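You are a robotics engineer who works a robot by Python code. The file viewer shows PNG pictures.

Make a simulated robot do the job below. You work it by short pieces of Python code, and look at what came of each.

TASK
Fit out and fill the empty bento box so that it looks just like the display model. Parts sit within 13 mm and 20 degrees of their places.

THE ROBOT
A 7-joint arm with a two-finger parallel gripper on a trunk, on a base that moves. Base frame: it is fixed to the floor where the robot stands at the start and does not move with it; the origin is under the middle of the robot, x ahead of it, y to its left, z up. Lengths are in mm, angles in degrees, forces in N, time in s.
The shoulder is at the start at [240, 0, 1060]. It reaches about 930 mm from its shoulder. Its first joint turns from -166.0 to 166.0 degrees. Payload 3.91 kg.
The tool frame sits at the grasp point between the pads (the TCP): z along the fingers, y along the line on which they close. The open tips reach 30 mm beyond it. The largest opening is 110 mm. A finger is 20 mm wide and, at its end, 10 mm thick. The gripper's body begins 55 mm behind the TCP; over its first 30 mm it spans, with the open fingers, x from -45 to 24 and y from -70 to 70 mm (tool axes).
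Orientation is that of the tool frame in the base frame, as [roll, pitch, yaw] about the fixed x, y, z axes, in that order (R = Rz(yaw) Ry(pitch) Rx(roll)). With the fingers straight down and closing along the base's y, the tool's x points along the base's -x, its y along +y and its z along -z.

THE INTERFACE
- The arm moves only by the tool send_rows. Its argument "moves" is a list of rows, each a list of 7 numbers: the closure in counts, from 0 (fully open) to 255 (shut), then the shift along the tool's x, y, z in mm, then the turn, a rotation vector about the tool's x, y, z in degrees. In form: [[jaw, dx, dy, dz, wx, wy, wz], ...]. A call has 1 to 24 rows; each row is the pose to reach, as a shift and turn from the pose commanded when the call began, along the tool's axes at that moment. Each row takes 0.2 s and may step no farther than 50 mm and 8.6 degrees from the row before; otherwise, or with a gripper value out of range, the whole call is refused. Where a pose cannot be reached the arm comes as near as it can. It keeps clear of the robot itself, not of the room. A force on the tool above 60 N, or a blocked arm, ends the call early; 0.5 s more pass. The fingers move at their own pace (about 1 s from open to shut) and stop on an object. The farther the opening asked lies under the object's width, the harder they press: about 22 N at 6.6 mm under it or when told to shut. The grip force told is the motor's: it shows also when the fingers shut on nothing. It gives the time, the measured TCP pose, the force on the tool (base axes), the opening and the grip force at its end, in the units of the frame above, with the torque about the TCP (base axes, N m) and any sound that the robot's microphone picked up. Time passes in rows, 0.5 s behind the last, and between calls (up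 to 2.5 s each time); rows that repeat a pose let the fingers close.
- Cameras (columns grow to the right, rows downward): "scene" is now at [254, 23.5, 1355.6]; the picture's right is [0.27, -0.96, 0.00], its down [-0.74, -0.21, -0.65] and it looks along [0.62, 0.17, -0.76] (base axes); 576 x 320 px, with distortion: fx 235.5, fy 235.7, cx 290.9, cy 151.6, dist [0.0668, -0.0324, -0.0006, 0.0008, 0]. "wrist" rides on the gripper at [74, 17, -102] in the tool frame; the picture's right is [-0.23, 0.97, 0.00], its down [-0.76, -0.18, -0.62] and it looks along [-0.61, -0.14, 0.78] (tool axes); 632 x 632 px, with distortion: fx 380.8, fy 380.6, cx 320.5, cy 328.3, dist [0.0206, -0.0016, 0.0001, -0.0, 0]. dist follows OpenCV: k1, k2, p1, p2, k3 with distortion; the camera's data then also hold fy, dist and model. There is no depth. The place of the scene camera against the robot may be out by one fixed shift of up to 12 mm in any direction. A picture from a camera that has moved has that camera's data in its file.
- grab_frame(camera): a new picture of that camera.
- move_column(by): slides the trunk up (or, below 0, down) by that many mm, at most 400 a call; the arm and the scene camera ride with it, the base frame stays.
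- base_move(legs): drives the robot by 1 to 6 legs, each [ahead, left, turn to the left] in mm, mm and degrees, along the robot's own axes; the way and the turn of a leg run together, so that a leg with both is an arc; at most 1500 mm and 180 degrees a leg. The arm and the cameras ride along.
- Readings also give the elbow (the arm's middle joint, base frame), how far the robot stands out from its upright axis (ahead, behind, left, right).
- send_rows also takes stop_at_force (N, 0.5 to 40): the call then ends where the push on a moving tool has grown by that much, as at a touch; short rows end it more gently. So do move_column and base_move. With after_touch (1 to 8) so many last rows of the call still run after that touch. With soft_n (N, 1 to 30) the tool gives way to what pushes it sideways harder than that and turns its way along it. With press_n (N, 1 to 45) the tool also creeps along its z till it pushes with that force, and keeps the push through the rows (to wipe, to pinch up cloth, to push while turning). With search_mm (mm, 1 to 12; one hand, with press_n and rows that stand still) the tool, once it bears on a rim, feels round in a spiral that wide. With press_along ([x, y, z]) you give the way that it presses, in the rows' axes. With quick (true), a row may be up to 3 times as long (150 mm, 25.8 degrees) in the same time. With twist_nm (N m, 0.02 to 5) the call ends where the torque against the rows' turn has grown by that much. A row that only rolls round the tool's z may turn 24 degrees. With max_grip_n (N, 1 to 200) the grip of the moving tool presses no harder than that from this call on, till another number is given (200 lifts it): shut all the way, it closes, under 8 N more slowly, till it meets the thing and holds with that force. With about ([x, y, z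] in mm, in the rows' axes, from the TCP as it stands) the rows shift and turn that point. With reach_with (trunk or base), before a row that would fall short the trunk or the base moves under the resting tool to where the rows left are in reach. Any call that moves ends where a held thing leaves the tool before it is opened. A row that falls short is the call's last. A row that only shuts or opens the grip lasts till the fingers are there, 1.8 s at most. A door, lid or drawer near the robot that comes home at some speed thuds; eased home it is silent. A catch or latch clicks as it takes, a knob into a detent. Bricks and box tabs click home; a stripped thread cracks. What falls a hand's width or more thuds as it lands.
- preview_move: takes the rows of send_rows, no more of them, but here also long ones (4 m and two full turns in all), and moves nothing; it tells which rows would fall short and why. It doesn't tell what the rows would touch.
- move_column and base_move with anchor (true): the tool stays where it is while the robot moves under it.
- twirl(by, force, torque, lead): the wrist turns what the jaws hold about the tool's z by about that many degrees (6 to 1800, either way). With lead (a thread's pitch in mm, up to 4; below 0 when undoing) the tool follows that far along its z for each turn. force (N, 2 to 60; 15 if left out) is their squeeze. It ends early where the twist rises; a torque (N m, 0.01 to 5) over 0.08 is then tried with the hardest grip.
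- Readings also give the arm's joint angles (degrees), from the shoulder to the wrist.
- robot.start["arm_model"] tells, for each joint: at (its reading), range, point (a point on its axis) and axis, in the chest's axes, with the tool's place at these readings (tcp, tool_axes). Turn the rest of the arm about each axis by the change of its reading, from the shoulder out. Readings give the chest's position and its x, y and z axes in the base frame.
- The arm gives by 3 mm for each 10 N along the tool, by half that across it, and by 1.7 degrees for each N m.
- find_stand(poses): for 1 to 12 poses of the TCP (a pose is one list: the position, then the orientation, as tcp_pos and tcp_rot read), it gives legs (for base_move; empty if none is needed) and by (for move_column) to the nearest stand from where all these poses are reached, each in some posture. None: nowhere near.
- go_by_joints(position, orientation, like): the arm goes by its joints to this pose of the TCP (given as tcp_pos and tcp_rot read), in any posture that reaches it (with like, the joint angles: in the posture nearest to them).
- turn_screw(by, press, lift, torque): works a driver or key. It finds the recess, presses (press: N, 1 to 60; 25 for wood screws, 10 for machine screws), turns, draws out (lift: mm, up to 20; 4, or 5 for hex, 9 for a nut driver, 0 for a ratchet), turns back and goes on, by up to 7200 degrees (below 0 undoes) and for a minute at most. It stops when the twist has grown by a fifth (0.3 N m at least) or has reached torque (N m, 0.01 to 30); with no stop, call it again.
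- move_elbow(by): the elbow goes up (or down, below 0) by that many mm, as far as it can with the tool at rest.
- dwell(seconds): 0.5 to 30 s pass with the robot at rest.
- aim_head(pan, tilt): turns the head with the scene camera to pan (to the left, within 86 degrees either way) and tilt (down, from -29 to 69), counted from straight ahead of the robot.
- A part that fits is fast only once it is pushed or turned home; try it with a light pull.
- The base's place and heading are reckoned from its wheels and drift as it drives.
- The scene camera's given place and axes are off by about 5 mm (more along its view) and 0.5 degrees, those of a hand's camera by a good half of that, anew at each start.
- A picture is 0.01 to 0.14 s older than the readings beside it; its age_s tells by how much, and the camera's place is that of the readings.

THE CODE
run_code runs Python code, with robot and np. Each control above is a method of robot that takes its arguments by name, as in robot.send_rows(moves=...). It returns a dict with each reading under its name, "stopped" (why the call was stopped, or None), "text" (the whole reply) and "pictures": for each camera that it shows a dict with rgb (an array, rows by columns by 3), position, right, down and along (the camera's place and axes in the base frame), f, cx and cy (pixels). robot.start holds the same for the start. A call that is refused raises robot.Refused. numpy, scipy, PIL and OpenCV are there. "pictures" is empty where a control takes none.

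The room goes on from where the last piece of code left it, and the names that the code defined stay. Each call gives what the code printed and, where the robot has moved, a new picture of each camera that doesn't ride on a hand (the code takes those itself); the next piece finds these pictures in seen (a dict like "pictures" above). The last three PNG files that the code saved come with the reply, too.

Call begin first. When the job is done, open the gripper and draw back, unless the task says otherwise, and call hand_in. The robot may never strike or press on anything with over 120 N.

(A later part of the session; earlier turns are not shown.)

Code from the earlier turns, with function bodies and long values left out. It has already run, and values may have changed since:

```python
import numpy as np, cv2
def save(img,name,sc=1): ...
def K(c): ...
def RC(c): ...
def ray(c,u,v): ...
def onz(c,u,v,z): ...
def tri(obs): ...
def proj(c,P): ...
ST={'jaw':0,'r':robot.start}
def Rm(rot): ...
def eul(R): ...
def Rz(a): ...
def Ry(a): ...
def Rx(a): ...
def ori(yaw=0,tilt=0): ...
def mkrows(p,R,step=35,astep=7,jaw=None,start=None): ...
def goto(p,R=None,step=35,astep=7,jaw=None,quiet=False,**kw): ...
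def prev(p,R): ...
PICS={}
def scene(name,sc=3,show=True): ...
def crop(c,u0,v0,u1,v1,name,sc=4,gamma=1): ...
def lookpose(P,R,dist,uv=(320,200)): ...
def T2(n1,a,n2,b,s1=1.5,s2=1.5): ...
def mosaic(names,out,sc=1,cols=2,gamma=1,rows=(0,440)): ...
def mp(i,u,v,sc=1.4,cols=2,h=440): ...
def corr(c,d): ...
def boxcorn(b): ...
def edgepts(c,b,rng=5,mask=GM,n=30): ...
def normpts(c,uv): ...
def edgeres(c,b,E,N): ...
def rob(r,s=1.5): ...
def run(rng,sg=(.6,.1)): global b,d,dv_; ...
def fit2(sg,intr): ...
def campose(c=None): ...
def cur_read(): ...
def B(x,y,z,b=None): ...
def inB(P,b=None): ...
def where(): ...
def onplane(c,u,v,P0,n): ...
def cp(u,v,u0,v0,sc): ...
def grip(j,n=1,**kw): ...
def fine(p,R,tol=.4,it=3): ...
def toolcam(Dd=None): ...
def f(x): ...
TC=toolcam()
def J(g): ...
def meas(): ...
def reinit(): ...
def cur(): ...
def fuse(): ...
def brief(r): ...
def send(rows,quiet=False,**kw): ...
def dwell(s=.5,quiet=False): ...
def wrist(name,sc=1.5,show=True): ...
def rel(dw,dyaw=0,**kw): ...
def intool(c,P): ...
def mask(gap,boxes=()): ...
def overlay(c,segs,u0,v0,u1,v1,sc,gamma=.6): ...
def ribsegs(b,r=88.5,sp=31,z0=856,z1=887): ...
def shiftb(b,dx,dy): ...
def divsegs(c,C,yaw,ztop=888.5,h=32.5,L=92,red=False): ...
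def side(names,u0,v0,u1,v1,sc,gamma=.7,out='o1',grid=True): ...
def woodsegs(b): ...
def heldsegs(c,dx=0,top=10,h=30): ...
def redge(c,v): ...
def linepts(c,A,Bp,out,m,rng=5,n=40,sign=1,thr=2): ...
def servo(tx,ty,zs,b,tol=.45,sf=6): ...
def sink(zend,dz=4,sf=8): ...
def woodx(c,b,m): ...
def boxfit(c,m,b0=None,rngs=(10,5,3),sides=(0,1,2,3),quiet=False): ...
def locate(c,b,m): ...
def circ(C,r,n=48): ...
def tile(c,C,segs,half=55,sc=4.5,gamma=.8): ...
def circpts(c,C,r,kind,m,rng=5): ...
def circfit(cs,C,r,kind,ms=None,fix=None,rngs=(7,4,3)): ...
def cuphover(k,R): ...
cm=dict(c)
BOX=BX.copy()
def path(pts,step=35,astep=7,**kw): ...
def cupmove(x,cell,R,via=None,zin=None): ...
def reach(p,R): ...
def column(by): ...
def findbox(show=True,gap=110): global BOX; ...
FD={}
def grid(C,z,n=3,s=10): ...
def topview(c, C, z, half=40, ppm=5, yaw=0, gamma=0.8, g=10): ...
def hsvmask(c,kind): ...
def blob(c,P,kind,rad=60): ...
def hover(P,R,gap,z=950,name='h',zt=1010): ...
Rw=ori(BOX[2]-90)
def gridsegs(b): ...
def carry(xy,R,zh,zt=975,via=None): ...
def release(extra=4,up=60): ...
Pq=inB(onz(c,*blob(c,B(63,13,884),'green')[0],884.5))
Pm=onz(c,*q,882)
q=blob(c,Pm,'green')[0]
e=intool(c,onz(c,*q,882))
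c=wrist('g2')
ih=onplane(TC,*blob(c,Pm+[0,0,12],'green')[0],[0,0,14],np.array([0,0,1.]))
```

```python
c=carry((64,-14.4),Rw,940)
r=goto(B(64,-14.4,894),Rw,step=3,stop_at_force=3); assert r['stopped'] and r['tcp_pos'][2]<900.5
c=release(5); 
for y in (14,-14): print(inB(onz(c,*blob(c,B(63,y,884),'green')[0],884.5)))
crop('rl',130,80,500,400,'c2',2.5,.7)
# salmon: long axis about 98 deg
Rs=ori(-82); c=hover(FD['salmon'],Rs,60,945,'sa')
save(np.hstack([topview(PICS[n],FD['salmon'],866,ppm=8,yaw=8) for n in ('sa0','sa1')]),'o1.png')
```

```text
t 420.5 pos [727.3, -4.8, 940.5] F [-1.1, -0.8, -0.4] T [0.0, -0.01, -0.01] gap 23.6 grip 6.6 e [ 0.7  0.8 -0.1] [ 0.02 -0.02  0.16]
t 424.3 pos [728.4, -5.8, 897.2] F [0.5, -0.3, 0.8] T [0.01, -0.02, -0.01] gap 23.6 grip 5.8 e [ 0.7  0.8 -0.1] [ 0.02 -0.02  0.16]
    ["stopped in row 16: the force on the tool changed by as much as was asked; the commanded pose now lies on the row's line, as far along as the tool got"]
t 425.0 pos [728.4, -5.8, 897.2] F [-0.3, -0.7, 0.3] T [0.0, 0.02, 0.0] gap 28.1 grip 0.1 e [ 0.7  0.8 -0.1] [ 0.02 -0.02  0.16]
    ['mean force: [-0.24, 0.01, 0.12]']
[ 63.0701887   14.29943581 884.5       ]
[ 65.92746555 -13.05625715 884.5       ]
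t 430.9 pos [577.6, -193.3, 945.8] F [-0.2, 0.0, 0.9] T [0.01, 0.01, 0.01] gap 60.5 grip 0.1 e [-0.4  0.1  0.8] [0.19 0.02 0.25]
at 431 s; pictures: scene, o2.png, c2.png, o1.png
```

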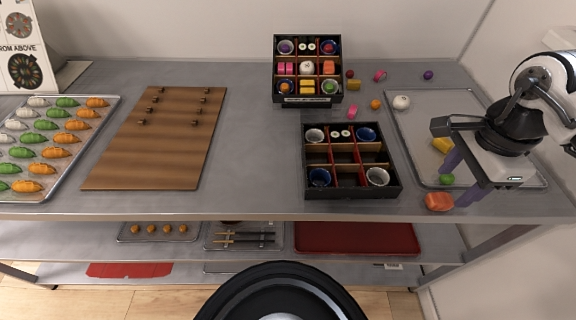

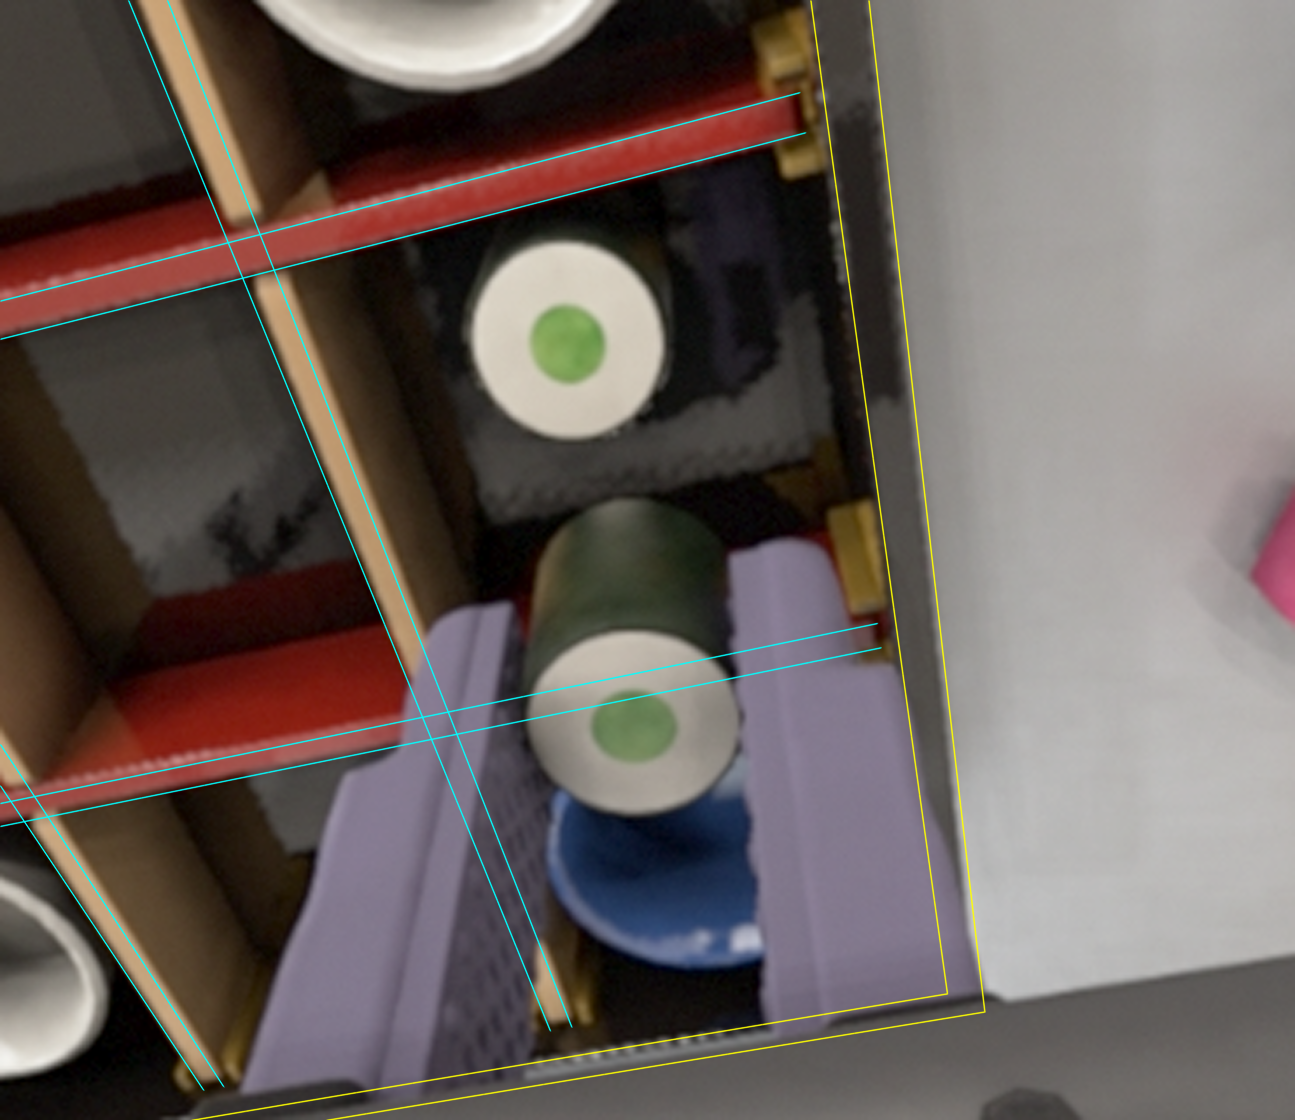

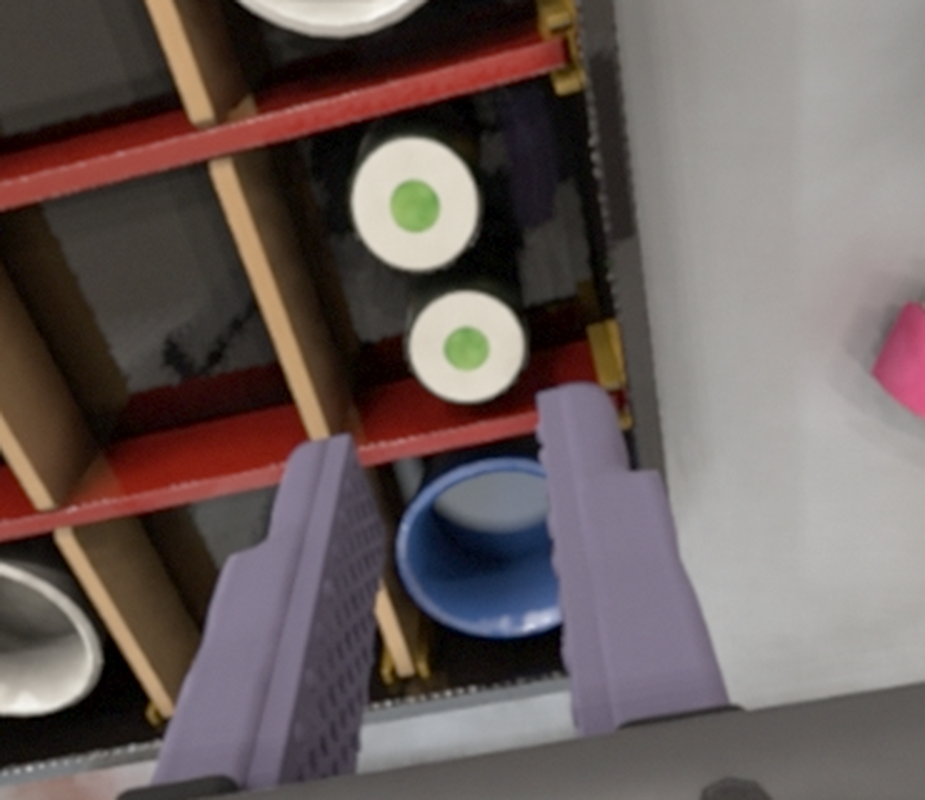

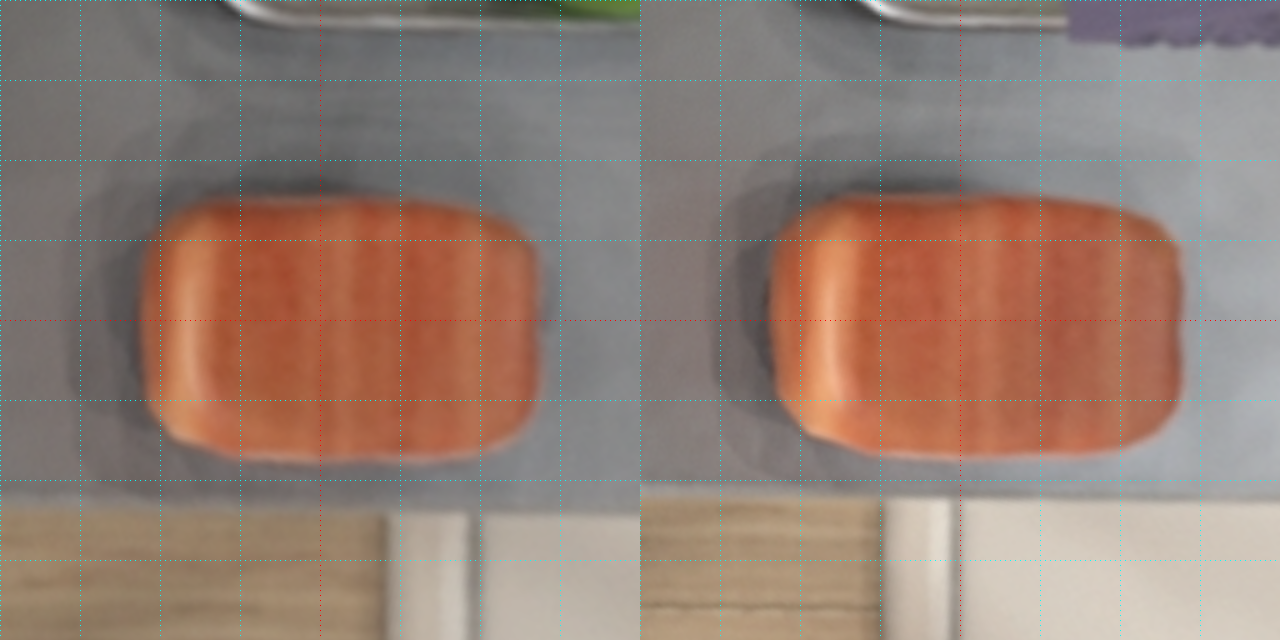

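```python
a=topview(cm,[0,-63.8],-16,half=32,ppm=9,g=0); b_=topview(PICS['sa1'],FD['salmon']+Rz(8)@np.array([-1,-3,0]),868,half=32,ppm=9,yaw=98,g=0)
r0=topview(cm,[0,0],-6,half=32,ppm=9,g=0); r1=topview(PICS['f1'],FD['sesame'],883,half=32,ppm=9,g=0); r2=topview(PICS['f3'],FD['sesame'],883,half=32,ppm=9,g=0)
save(np.vstack([np.hstack([a,b_,b_[::-1,::-1]]),np.hstack([r0,r1,r2])]),'o1.png')
```

```text
at 431 s; pictures: o1.png
```

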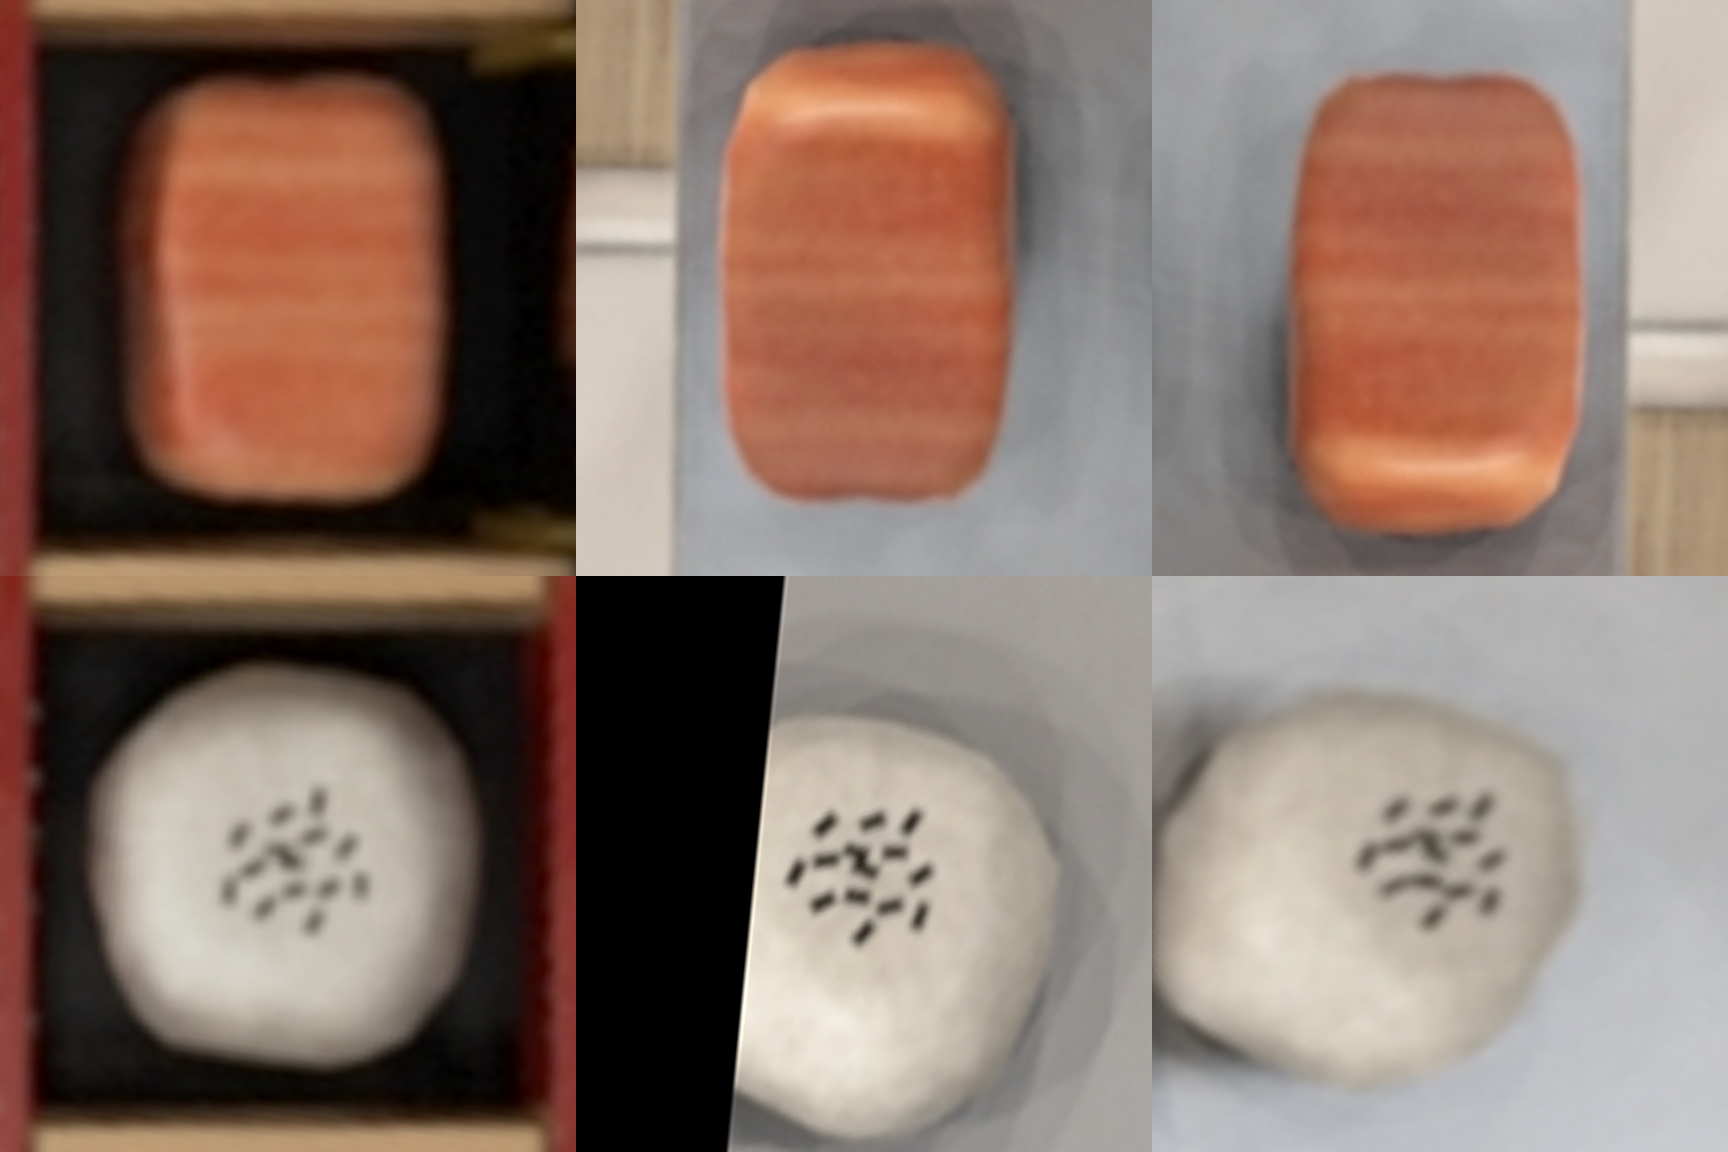

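```python
Ps=FD['salmon']+Rz(8)@np.array([-1.2,-4,0]); Rs=ori(-82.5)
grip(J(44),quiet=True); r=goto([Ps[0],Ps[1],915],Rs,step=12); r=goto([Ps[0],Ps[1],893],Rs,step=4,stop_at_force=3); wrist('g1',show=False)
r=grip(255,3,max_grip_n=7); rel([0,0,12],step=4); c=wrist('g2',show=False); dwell(2); wrist('g3',show=False)
side(['g1','g2','g3'],210,170,410,370,3,.8)
```

```text
t 433.5 pos [578.3, -197.5, 915.7] F [-0.3, 0.2, 0.7] T [0.0, -0.01, 0.0] gap 45.6 grip 0.1 e [ 0.6  0.3 -0.1] [ 0.1  -0.01 -0.29]
t 435.4 pos [576.2, -197.5, 893.3] F [-0.3, -1.2, -0.4] T [0.02, 0.02, 0.0] gap 48.6 grip 0.0 e [-1.4 -0.3  0.4] [ 0.08 -0.01 -0.3 ]
t 437.4 pos [576.3, -197.4, 893.2] F [-0.1, -0.4, -0.3] T [0.04, 0.01, -0.03] gap 31.9 grip 5.8 e [-1.4 -0.3  0.4] [ 0.08 -0.01 -0.3 ]
    ['mean force: [0.09, -0.06, 0.09]']
t 438.7 pos [576.9, -196.8, 905.6] F [-0.2, -0.6, -0.8] T [0.01, 0.03, -0.03] gap 31.9 grip 5.4 e [-0.2 -0.4  0.7] [ 0.09 -0.01 -0.26]
t 440.7 pos [576.9, -196.8, 905.6] F [0.2, -0.4, -0.3] T [0.02, -0.02, 0.01] gap 31.9 grip 5.2 e [-0.2 -0.4  0.7] [ 0.09 -0.01 -0.26]
    ['mean force: [-0.02, 0.16, -0.35]']
at 441 s; pictures: scene, o1.png
```

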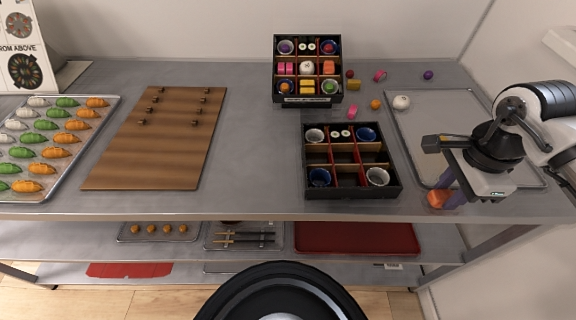

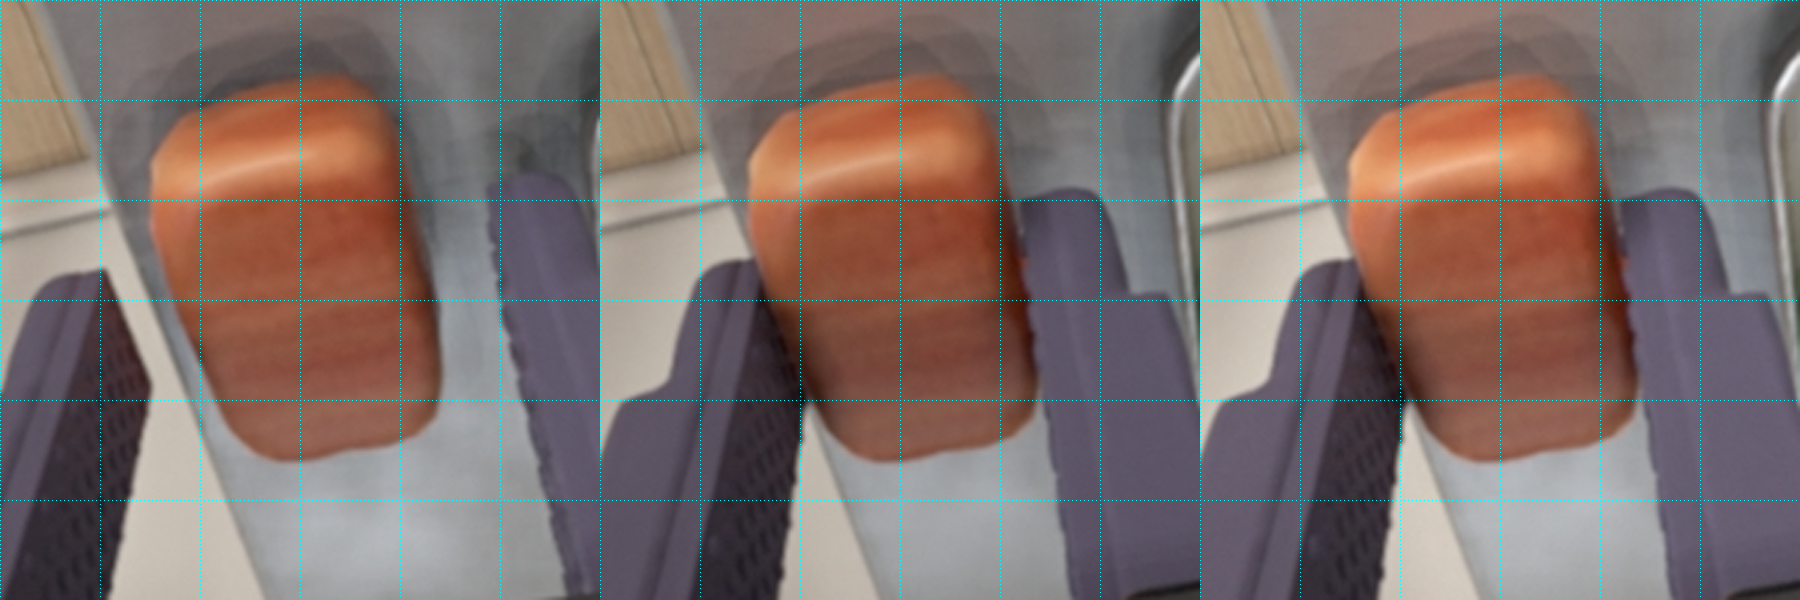

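```python
def inhand(c,ztool,half=32,ppm=9):
    p,R=c['tcp']; yaw=np.degrees(np.arctan2(-R[1,0],-R[0,0]))
    return topview(c,p,p[2]-ztool,half=half,ppm=ppm,yaw=yaw)
save(inhand(PICS['g3'],32),'o1.png')
Rd=ori(BOX[2])
c=carry((0,-63),Rd,940); print(ST['r']['joint angles'])
```

```text
t 446.4 pos [670.8, -64.8, 939.9] F [0.4, 0.6, -0.6] T [0.0, 0.02, 0.0] gap 31.9 grip 5.6 e [-0.9 -0.7  0.2] [-0.15  0.26  0.18]
[88.2, 100.5, -75.1, 117.0, -73.7, 98.4, -150.6]
at 446 s; pictures: scene, o1.png, o2.png
```

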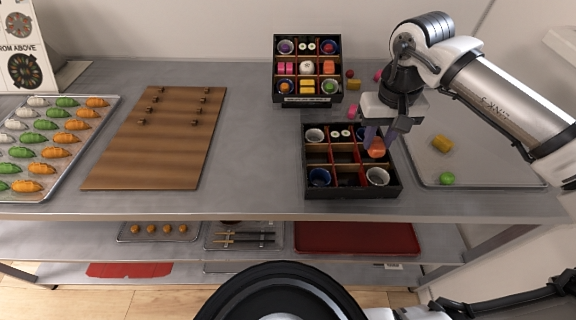

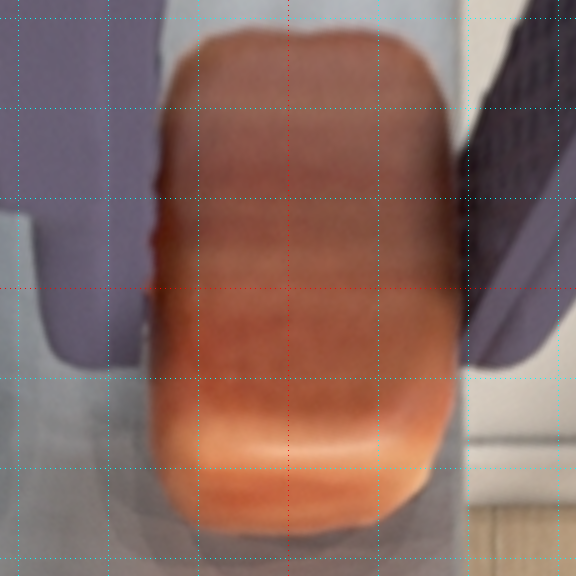

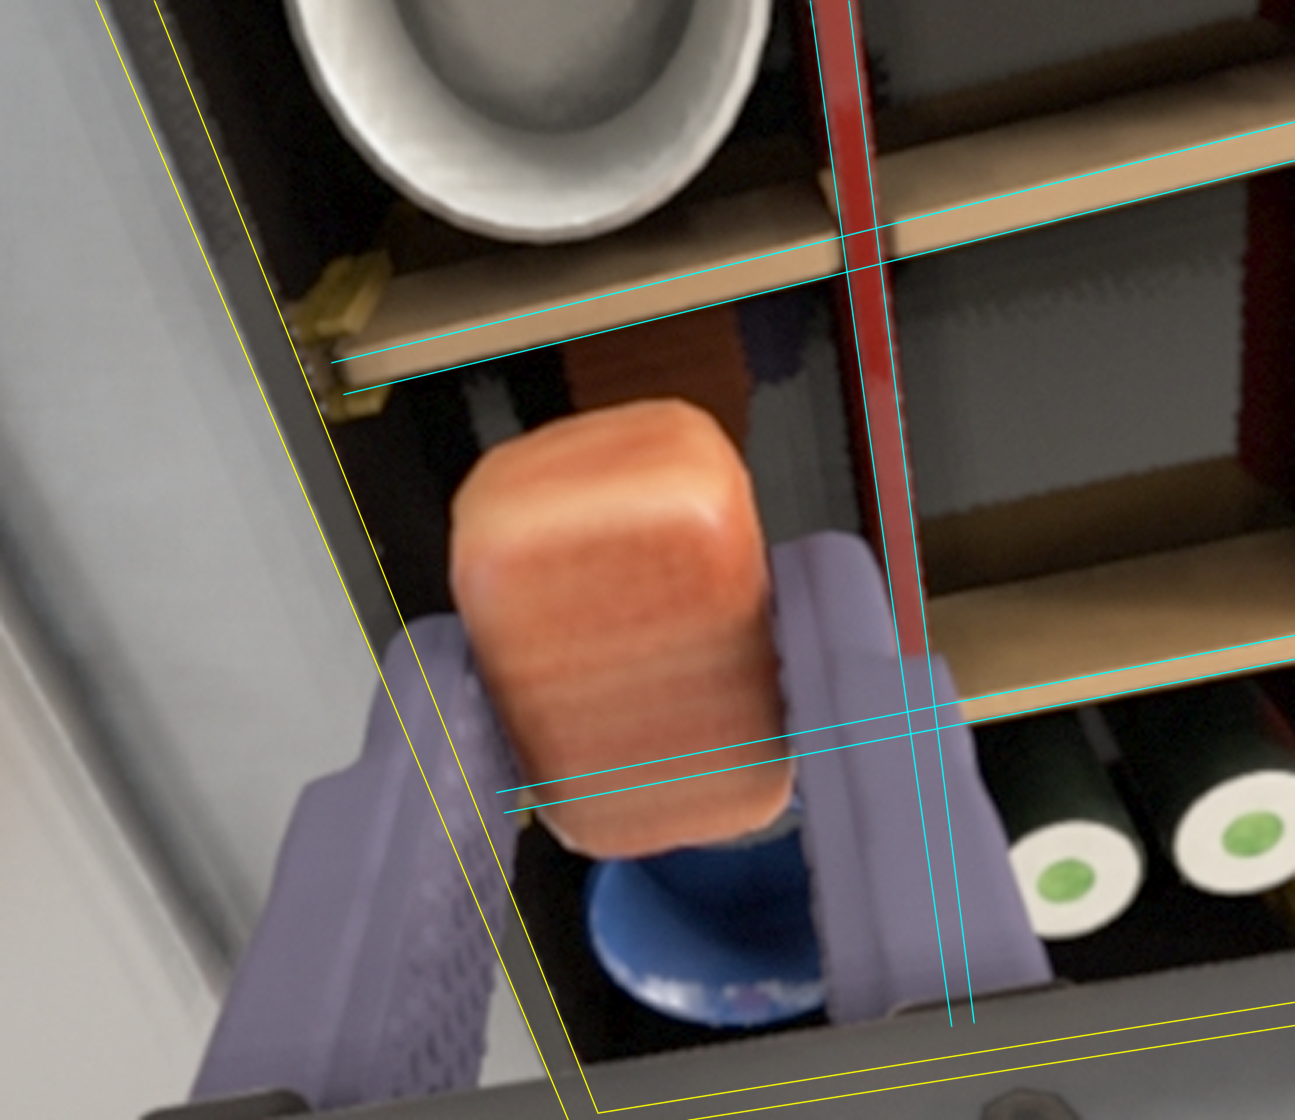

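```python
def release(extra=4,up=60,wait=4):
    g=ST['r']['finger_gap']; j=J(g+extra)
    rows=[[j,0,0,0,0,0,0]]*wait+[[j,0,0,-z,0,0,0] for z in (2,5,9,14,20,28,38)]+[[j,0,0,-z,0,0,0] for z in np.linspace(38,up,3)[1:]]
    r=send(rows); return wrist('rl',show=False)
r=goto(B(-.5,-63,900),Rd,step=3,stop_at_force=3); dwell(); wrist('pl2',show=False)
assert ST['r']['tcp_pos'][2]<903
c=release(3.8); mosaic(['pl2','rl'],'m',1.4,gamma=.8)
```

```text
t 449.5 pos [671.1, -63.7, 900.3] F [-0.3, 0.3, -0.3] T [0.01, 0.02, 0.0] gap 31.9 grip 5.3 e [0.3 0.3 0.1] [-0.03  0.32  0.22]
t 450.0 pos [671.1, -63.7, 900.4] F [0.3, -0.8, 0.0] T [0.02, 0.0, -0.02] gap 31.9 grip 5.7 e [0.3 0.3 0.1] [-0.03  0.32  0.22]
    ['mean force: [-0.17, 0.12, -0.05]']
t 453.0 pos [670.0, -63.9, 959.3] F [-0.6, -0.4, 0.3] T [0.02, 0.0, -0.02] gap 35.8 grip 0.2 e [-0.6 -0.1 -0.5] [-0.14  0.19  0.2 ]
at 453 s; pictures: scene, m.png
```

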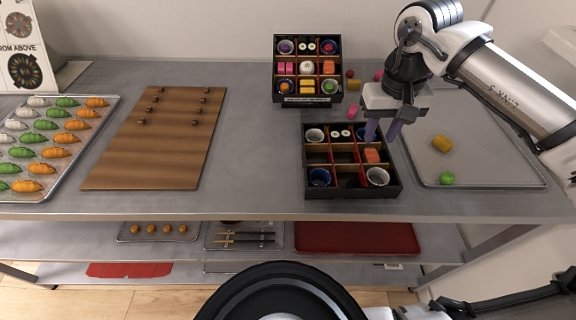

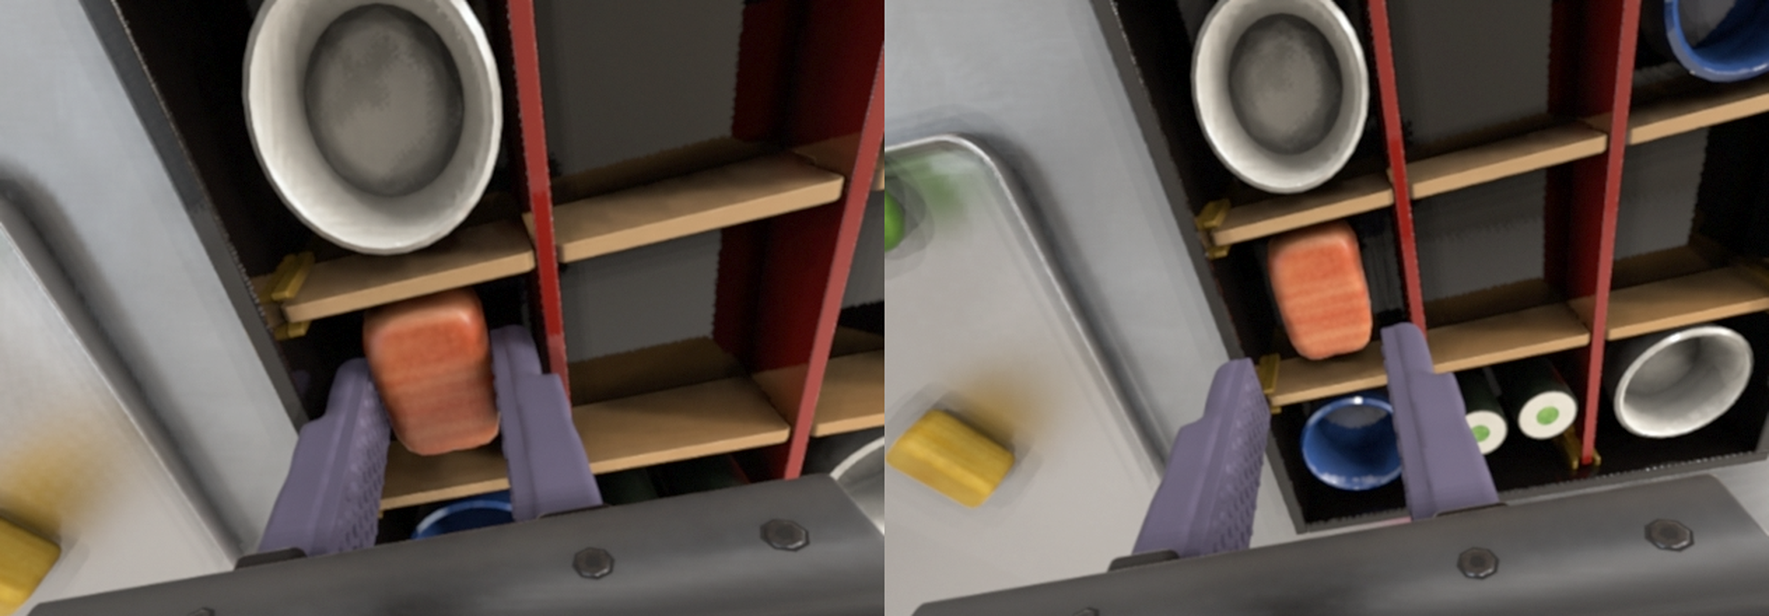

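```python
Rt=ori(-140.5); c=hover(FD['tam1'],Rt,36,940,'ta')
save(np.hstack([topview(PICS[n],FD['tam1'],866,ppm=8,yaw=-140.5) for n in ('ta0','ta1')]+[topview(cm,[-63.5,0],-15,ppm=8,yaw=-90)]),'o1.png')
```

```text
t 459.7 pos [738.6, -240.6, 939.9] F [-0.4, -0.9, 0.2] T [0.04, 0.01, 0.0] gap 35.8 grip 0.1 e [-1.5 -0.6 -0.2] [-0.06  0.09  0.15]
at 460 s; pictures: scene, o1.png
```

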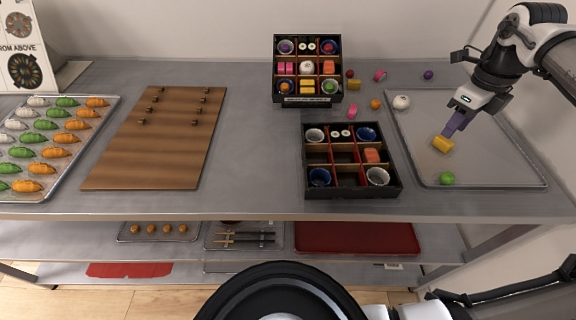

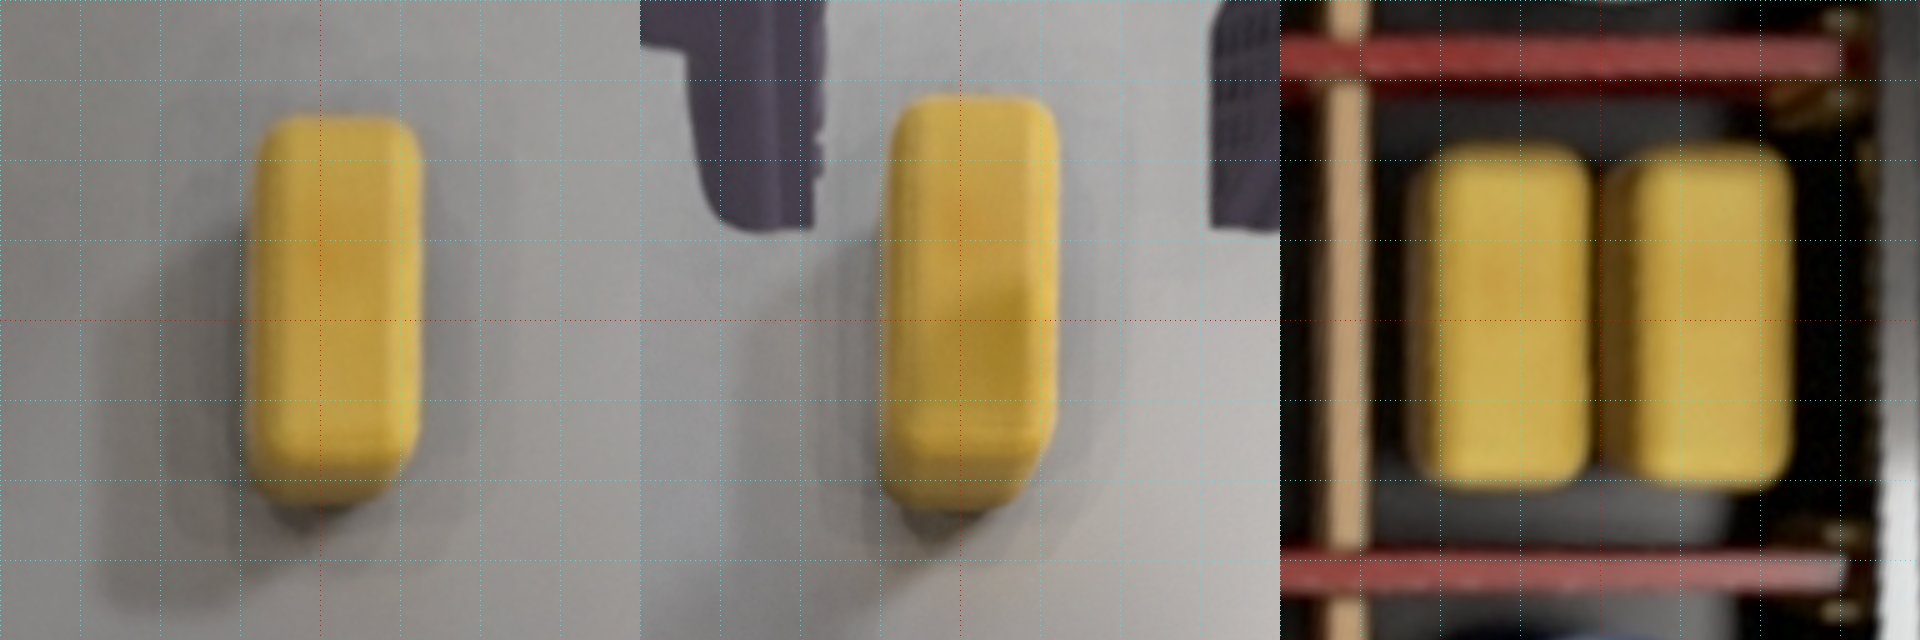

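```python
Pt=FD['tam1']+Rt@np.array([-1.5,-1.3,0])
r=goto([Pt[0],Pt[1],896],Rt,step=12); wrist('g1',show=False)
r=grip(255,3,max_grip_n=7); rel([0,0,12],step=4); c=wrist('g2',show=False)
save(inhand(c,29),'o1.png')
Rw=ori(BOX[2]-90)
c=carry((-56,0),Rw,940); print(ST['r']['joint angles'])
```

```text
t 460.8 pos [738.4, -241.5, 895.7] F [-1.0, -0.5, 0.6] T [0.01, 0.03, 0.03] gap 35.8 grip 0.0 e [ 0.7 -0.6  0.1] [0.04 0.01 0.07]
t 463.0 pos [737.0, -240.2, 896.9] F [0.5, 0.1, 0.2] T [-0.01, -0.01, 0.0] gap 19.5 grip 6.0 e [ 0.7 -0.6  0.1] [0.04 0.01 0.07]
    ['mean force: [0.09, 0.04, -0.15]']
t 464.1 pos [737.6, -240.7, 907.3] F [-0.1, -0.5, -0.1] T [0.05, 0.04, -0.02] gap 19.5 grip 5.9 e [-0.4  0.3 -0.3] [-0.04  0.03  0.03]
t 468.6 pos [605.4, -9.8, 939.9] F [-0.3, -0.4, 0.1] T [0.01, 0.04, 0.03] gap 19.5 grip 6.1 e [-0.7  1.1 -0.3] [-0.28  0.13 -0.09]
[93.1, 106.8, -72.9, 131.2, -66.4, 91.6, -50.8]
at 469 s; pictures: scene, o1.png, o2.png
```

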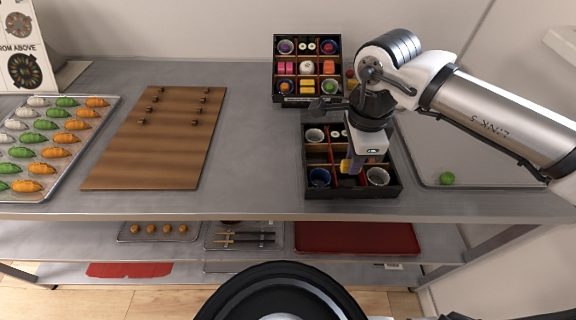

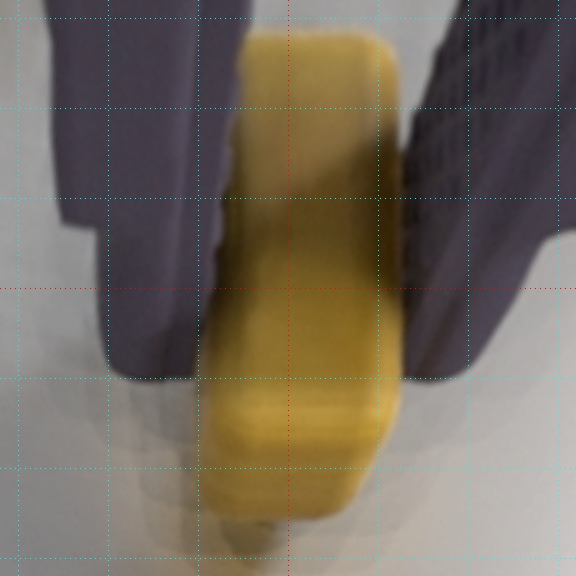

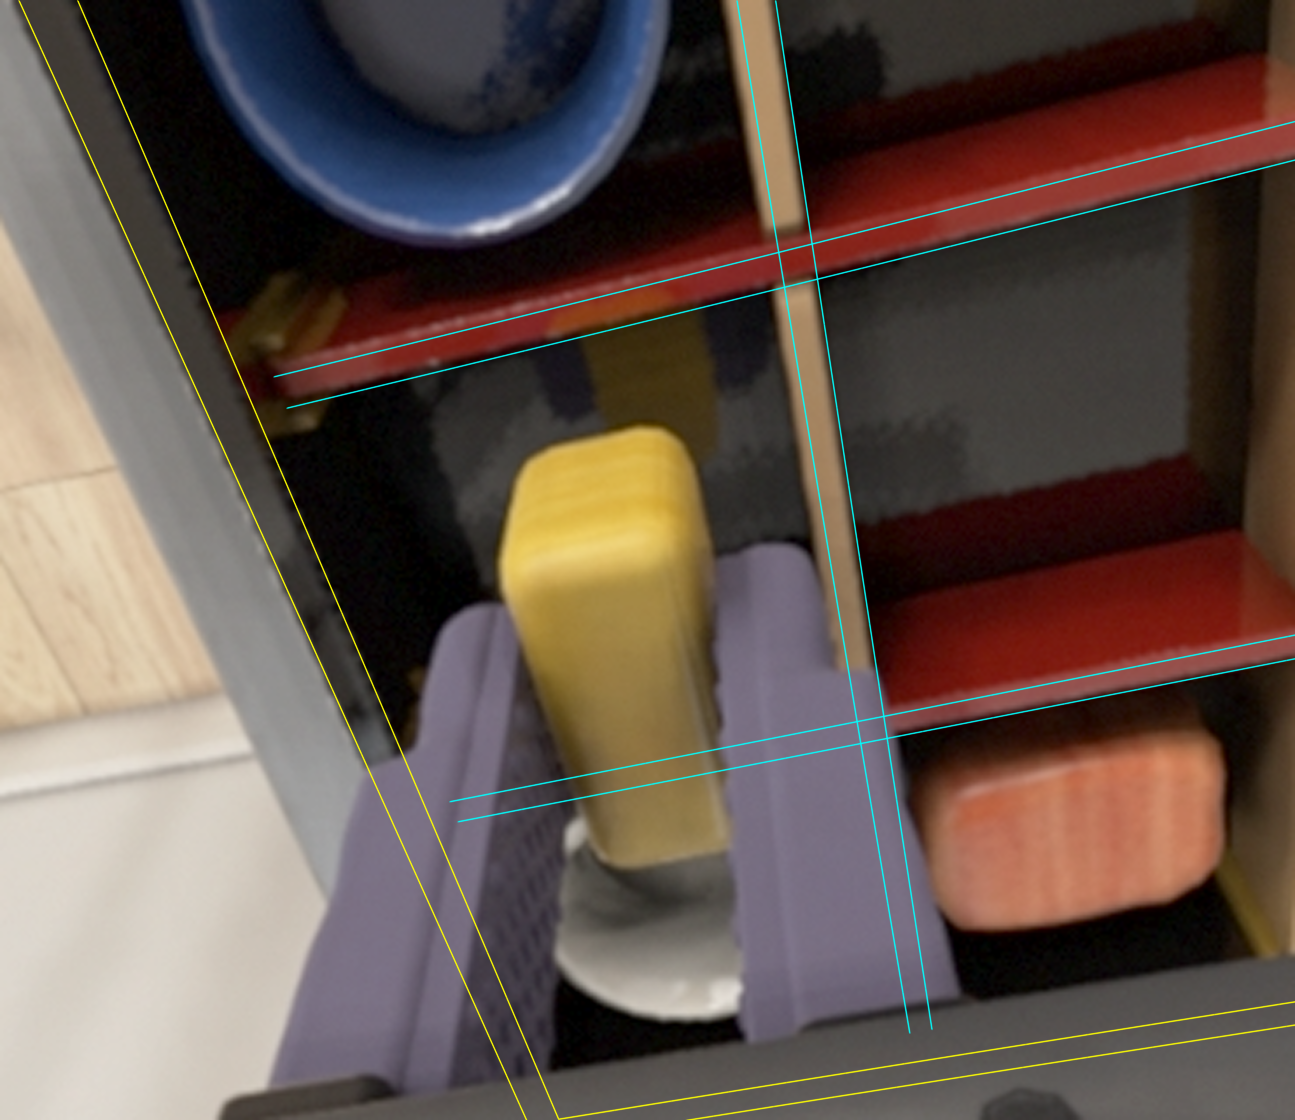

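```python
goto(B(-57,0,930),Rw,quiet=True)
r=goto(B(-57,0,895),Rw,step=3,stop_at_force=3); wrist('pl2',show=False)
assert ST['r']['tcp_pos'][2]<901
c=release(3.8); mosaic(['pl2','rl'],'m',1.4,gamma=.8)
def boxview(c,xy,z,half=45,ppm=8): return topview(c,B(*xy,0),z,half=half,ppm=ppm,yaw=BOX[2])
save(boxview(c,(-63.5,0),882),'o1.png')
```

```text
t 472.1 pos [604.7, -10.2, 898.3] F [-0.1, 0.1, -0.2] T [-0.03, 0.0, -0.02] gap 19.5 grip 6.3 e [-0.7  0.5 -0.3] [-0.38  0.09 -0.12]
    ["stopped in row 12: the force on the tool changed by as much as was asked; the commanded pose now lies on the row's line, as far along as the tool got"]
t 475.2 pos [605.6, -10.2, 958.4] F [0.4, 0.3, -0.5] T [0.01, -0.02, 0.0] gap 23.7 grip 0.0 e [0.8 0.5 0.4] [ 0.08  0.16 -0.04]
at 475 s; pictures: scene, m.png, o1.png
```

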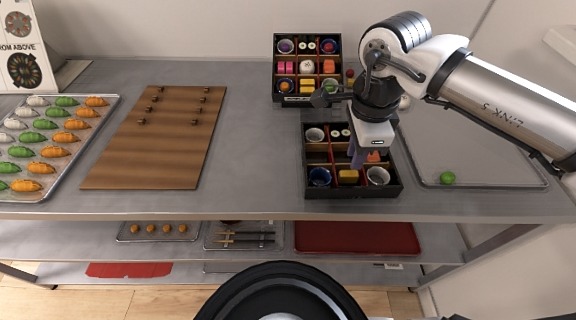

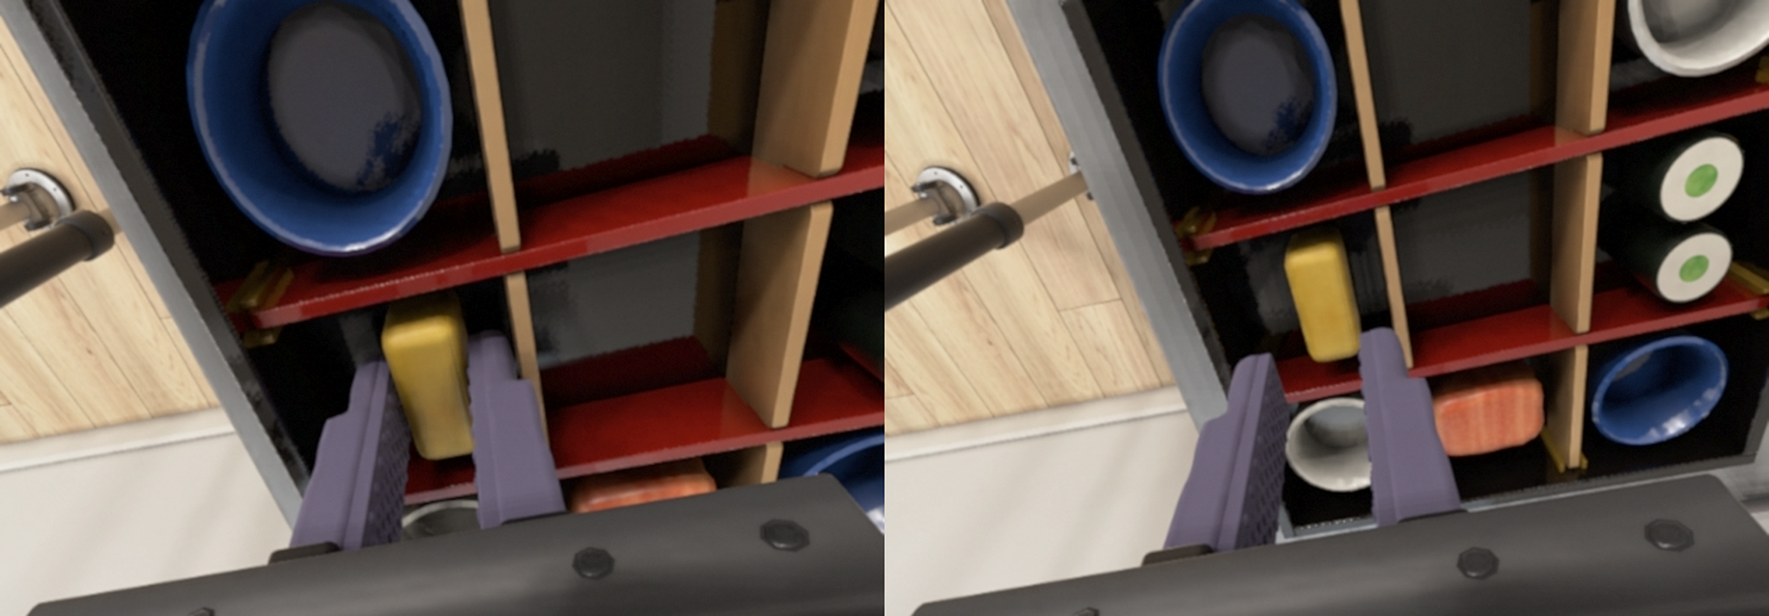

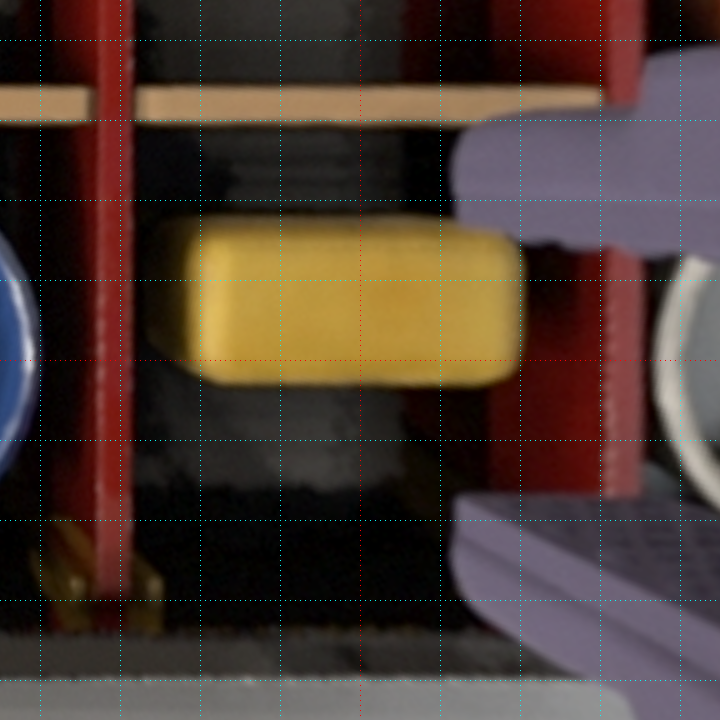

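```python
grip(255,2,max_grip_n=15)
goto(B(-79.8,0,930),Rw,step=15); r=goto(B(-79.8,0,897),Rw,step=3,stop_at_force=3); wrist('n1',show=False)
assert not r['stopped']
r=goto(B(-72,0,897),Rw,step=1.2,stop_at_force=3); wrist('n2',show=False)
goto(B(-76,0,897),Rw,step=2,quiet=True); rel([0,0,30],step=8,quiet=True); goto(B(-60,0,990),Rw,jaw=J(60)); c=wrist('n3',show=False)
save(boxview(c,(-63.5,0),882),'o1.png'); mosaic(['n1','n2'],'m',1.2,gamma=.8)
```

```text
t 477.6 pos [605.6, -10.3, 958.5] F [-0.4, 0.2, -0.5] T [0.04, 0.01, 0.01] gap 0.1 grip 17.1 e [0.8 0.5 0.4] [ 0.08  0.16 -0.04]
    ['mean force: [0.11, -0.2, 0.02]']
t 478.7 pos [581.6, -14.4, 931.3] F [0.0, -0.4, 0.1] T [-0.02, -0.04, -0.03] gap 0.1 grip 17.3 e [0.1 0.7 1.9] [ 0.02  0.11 -0.09]
t 481.4 pos [582.2, -15.5, 896.3] F [-0.3, 0.3, 0.3] T [-0.01, 0.02, 0.0] gap 0.1 grip 17.3 e [ 0.4 -1.  -0.4] [ 0.06  0.17 -0.07]
t 483.2 pos [589.6, -13.2, 895.6] F [-0.6, -0.6, 0.0] T [0.01, 0.01, 0.01] gap 0.1 grip 17.7 e [-0.7  0.1 -1.3] [ 0.05  0.13 -0.09]
t 486.1 pos [603.1, -10.7, 989.4] F [0.3, -0.2, 0.4] T [0.01, 0.01, 0.04] gap 59.6 grip 0.1 e [ 2.   0.9 -0.4] [ 0.15 -0.14 -0.07]
at 486 s; pictures: scene, o1.png, m.png
```

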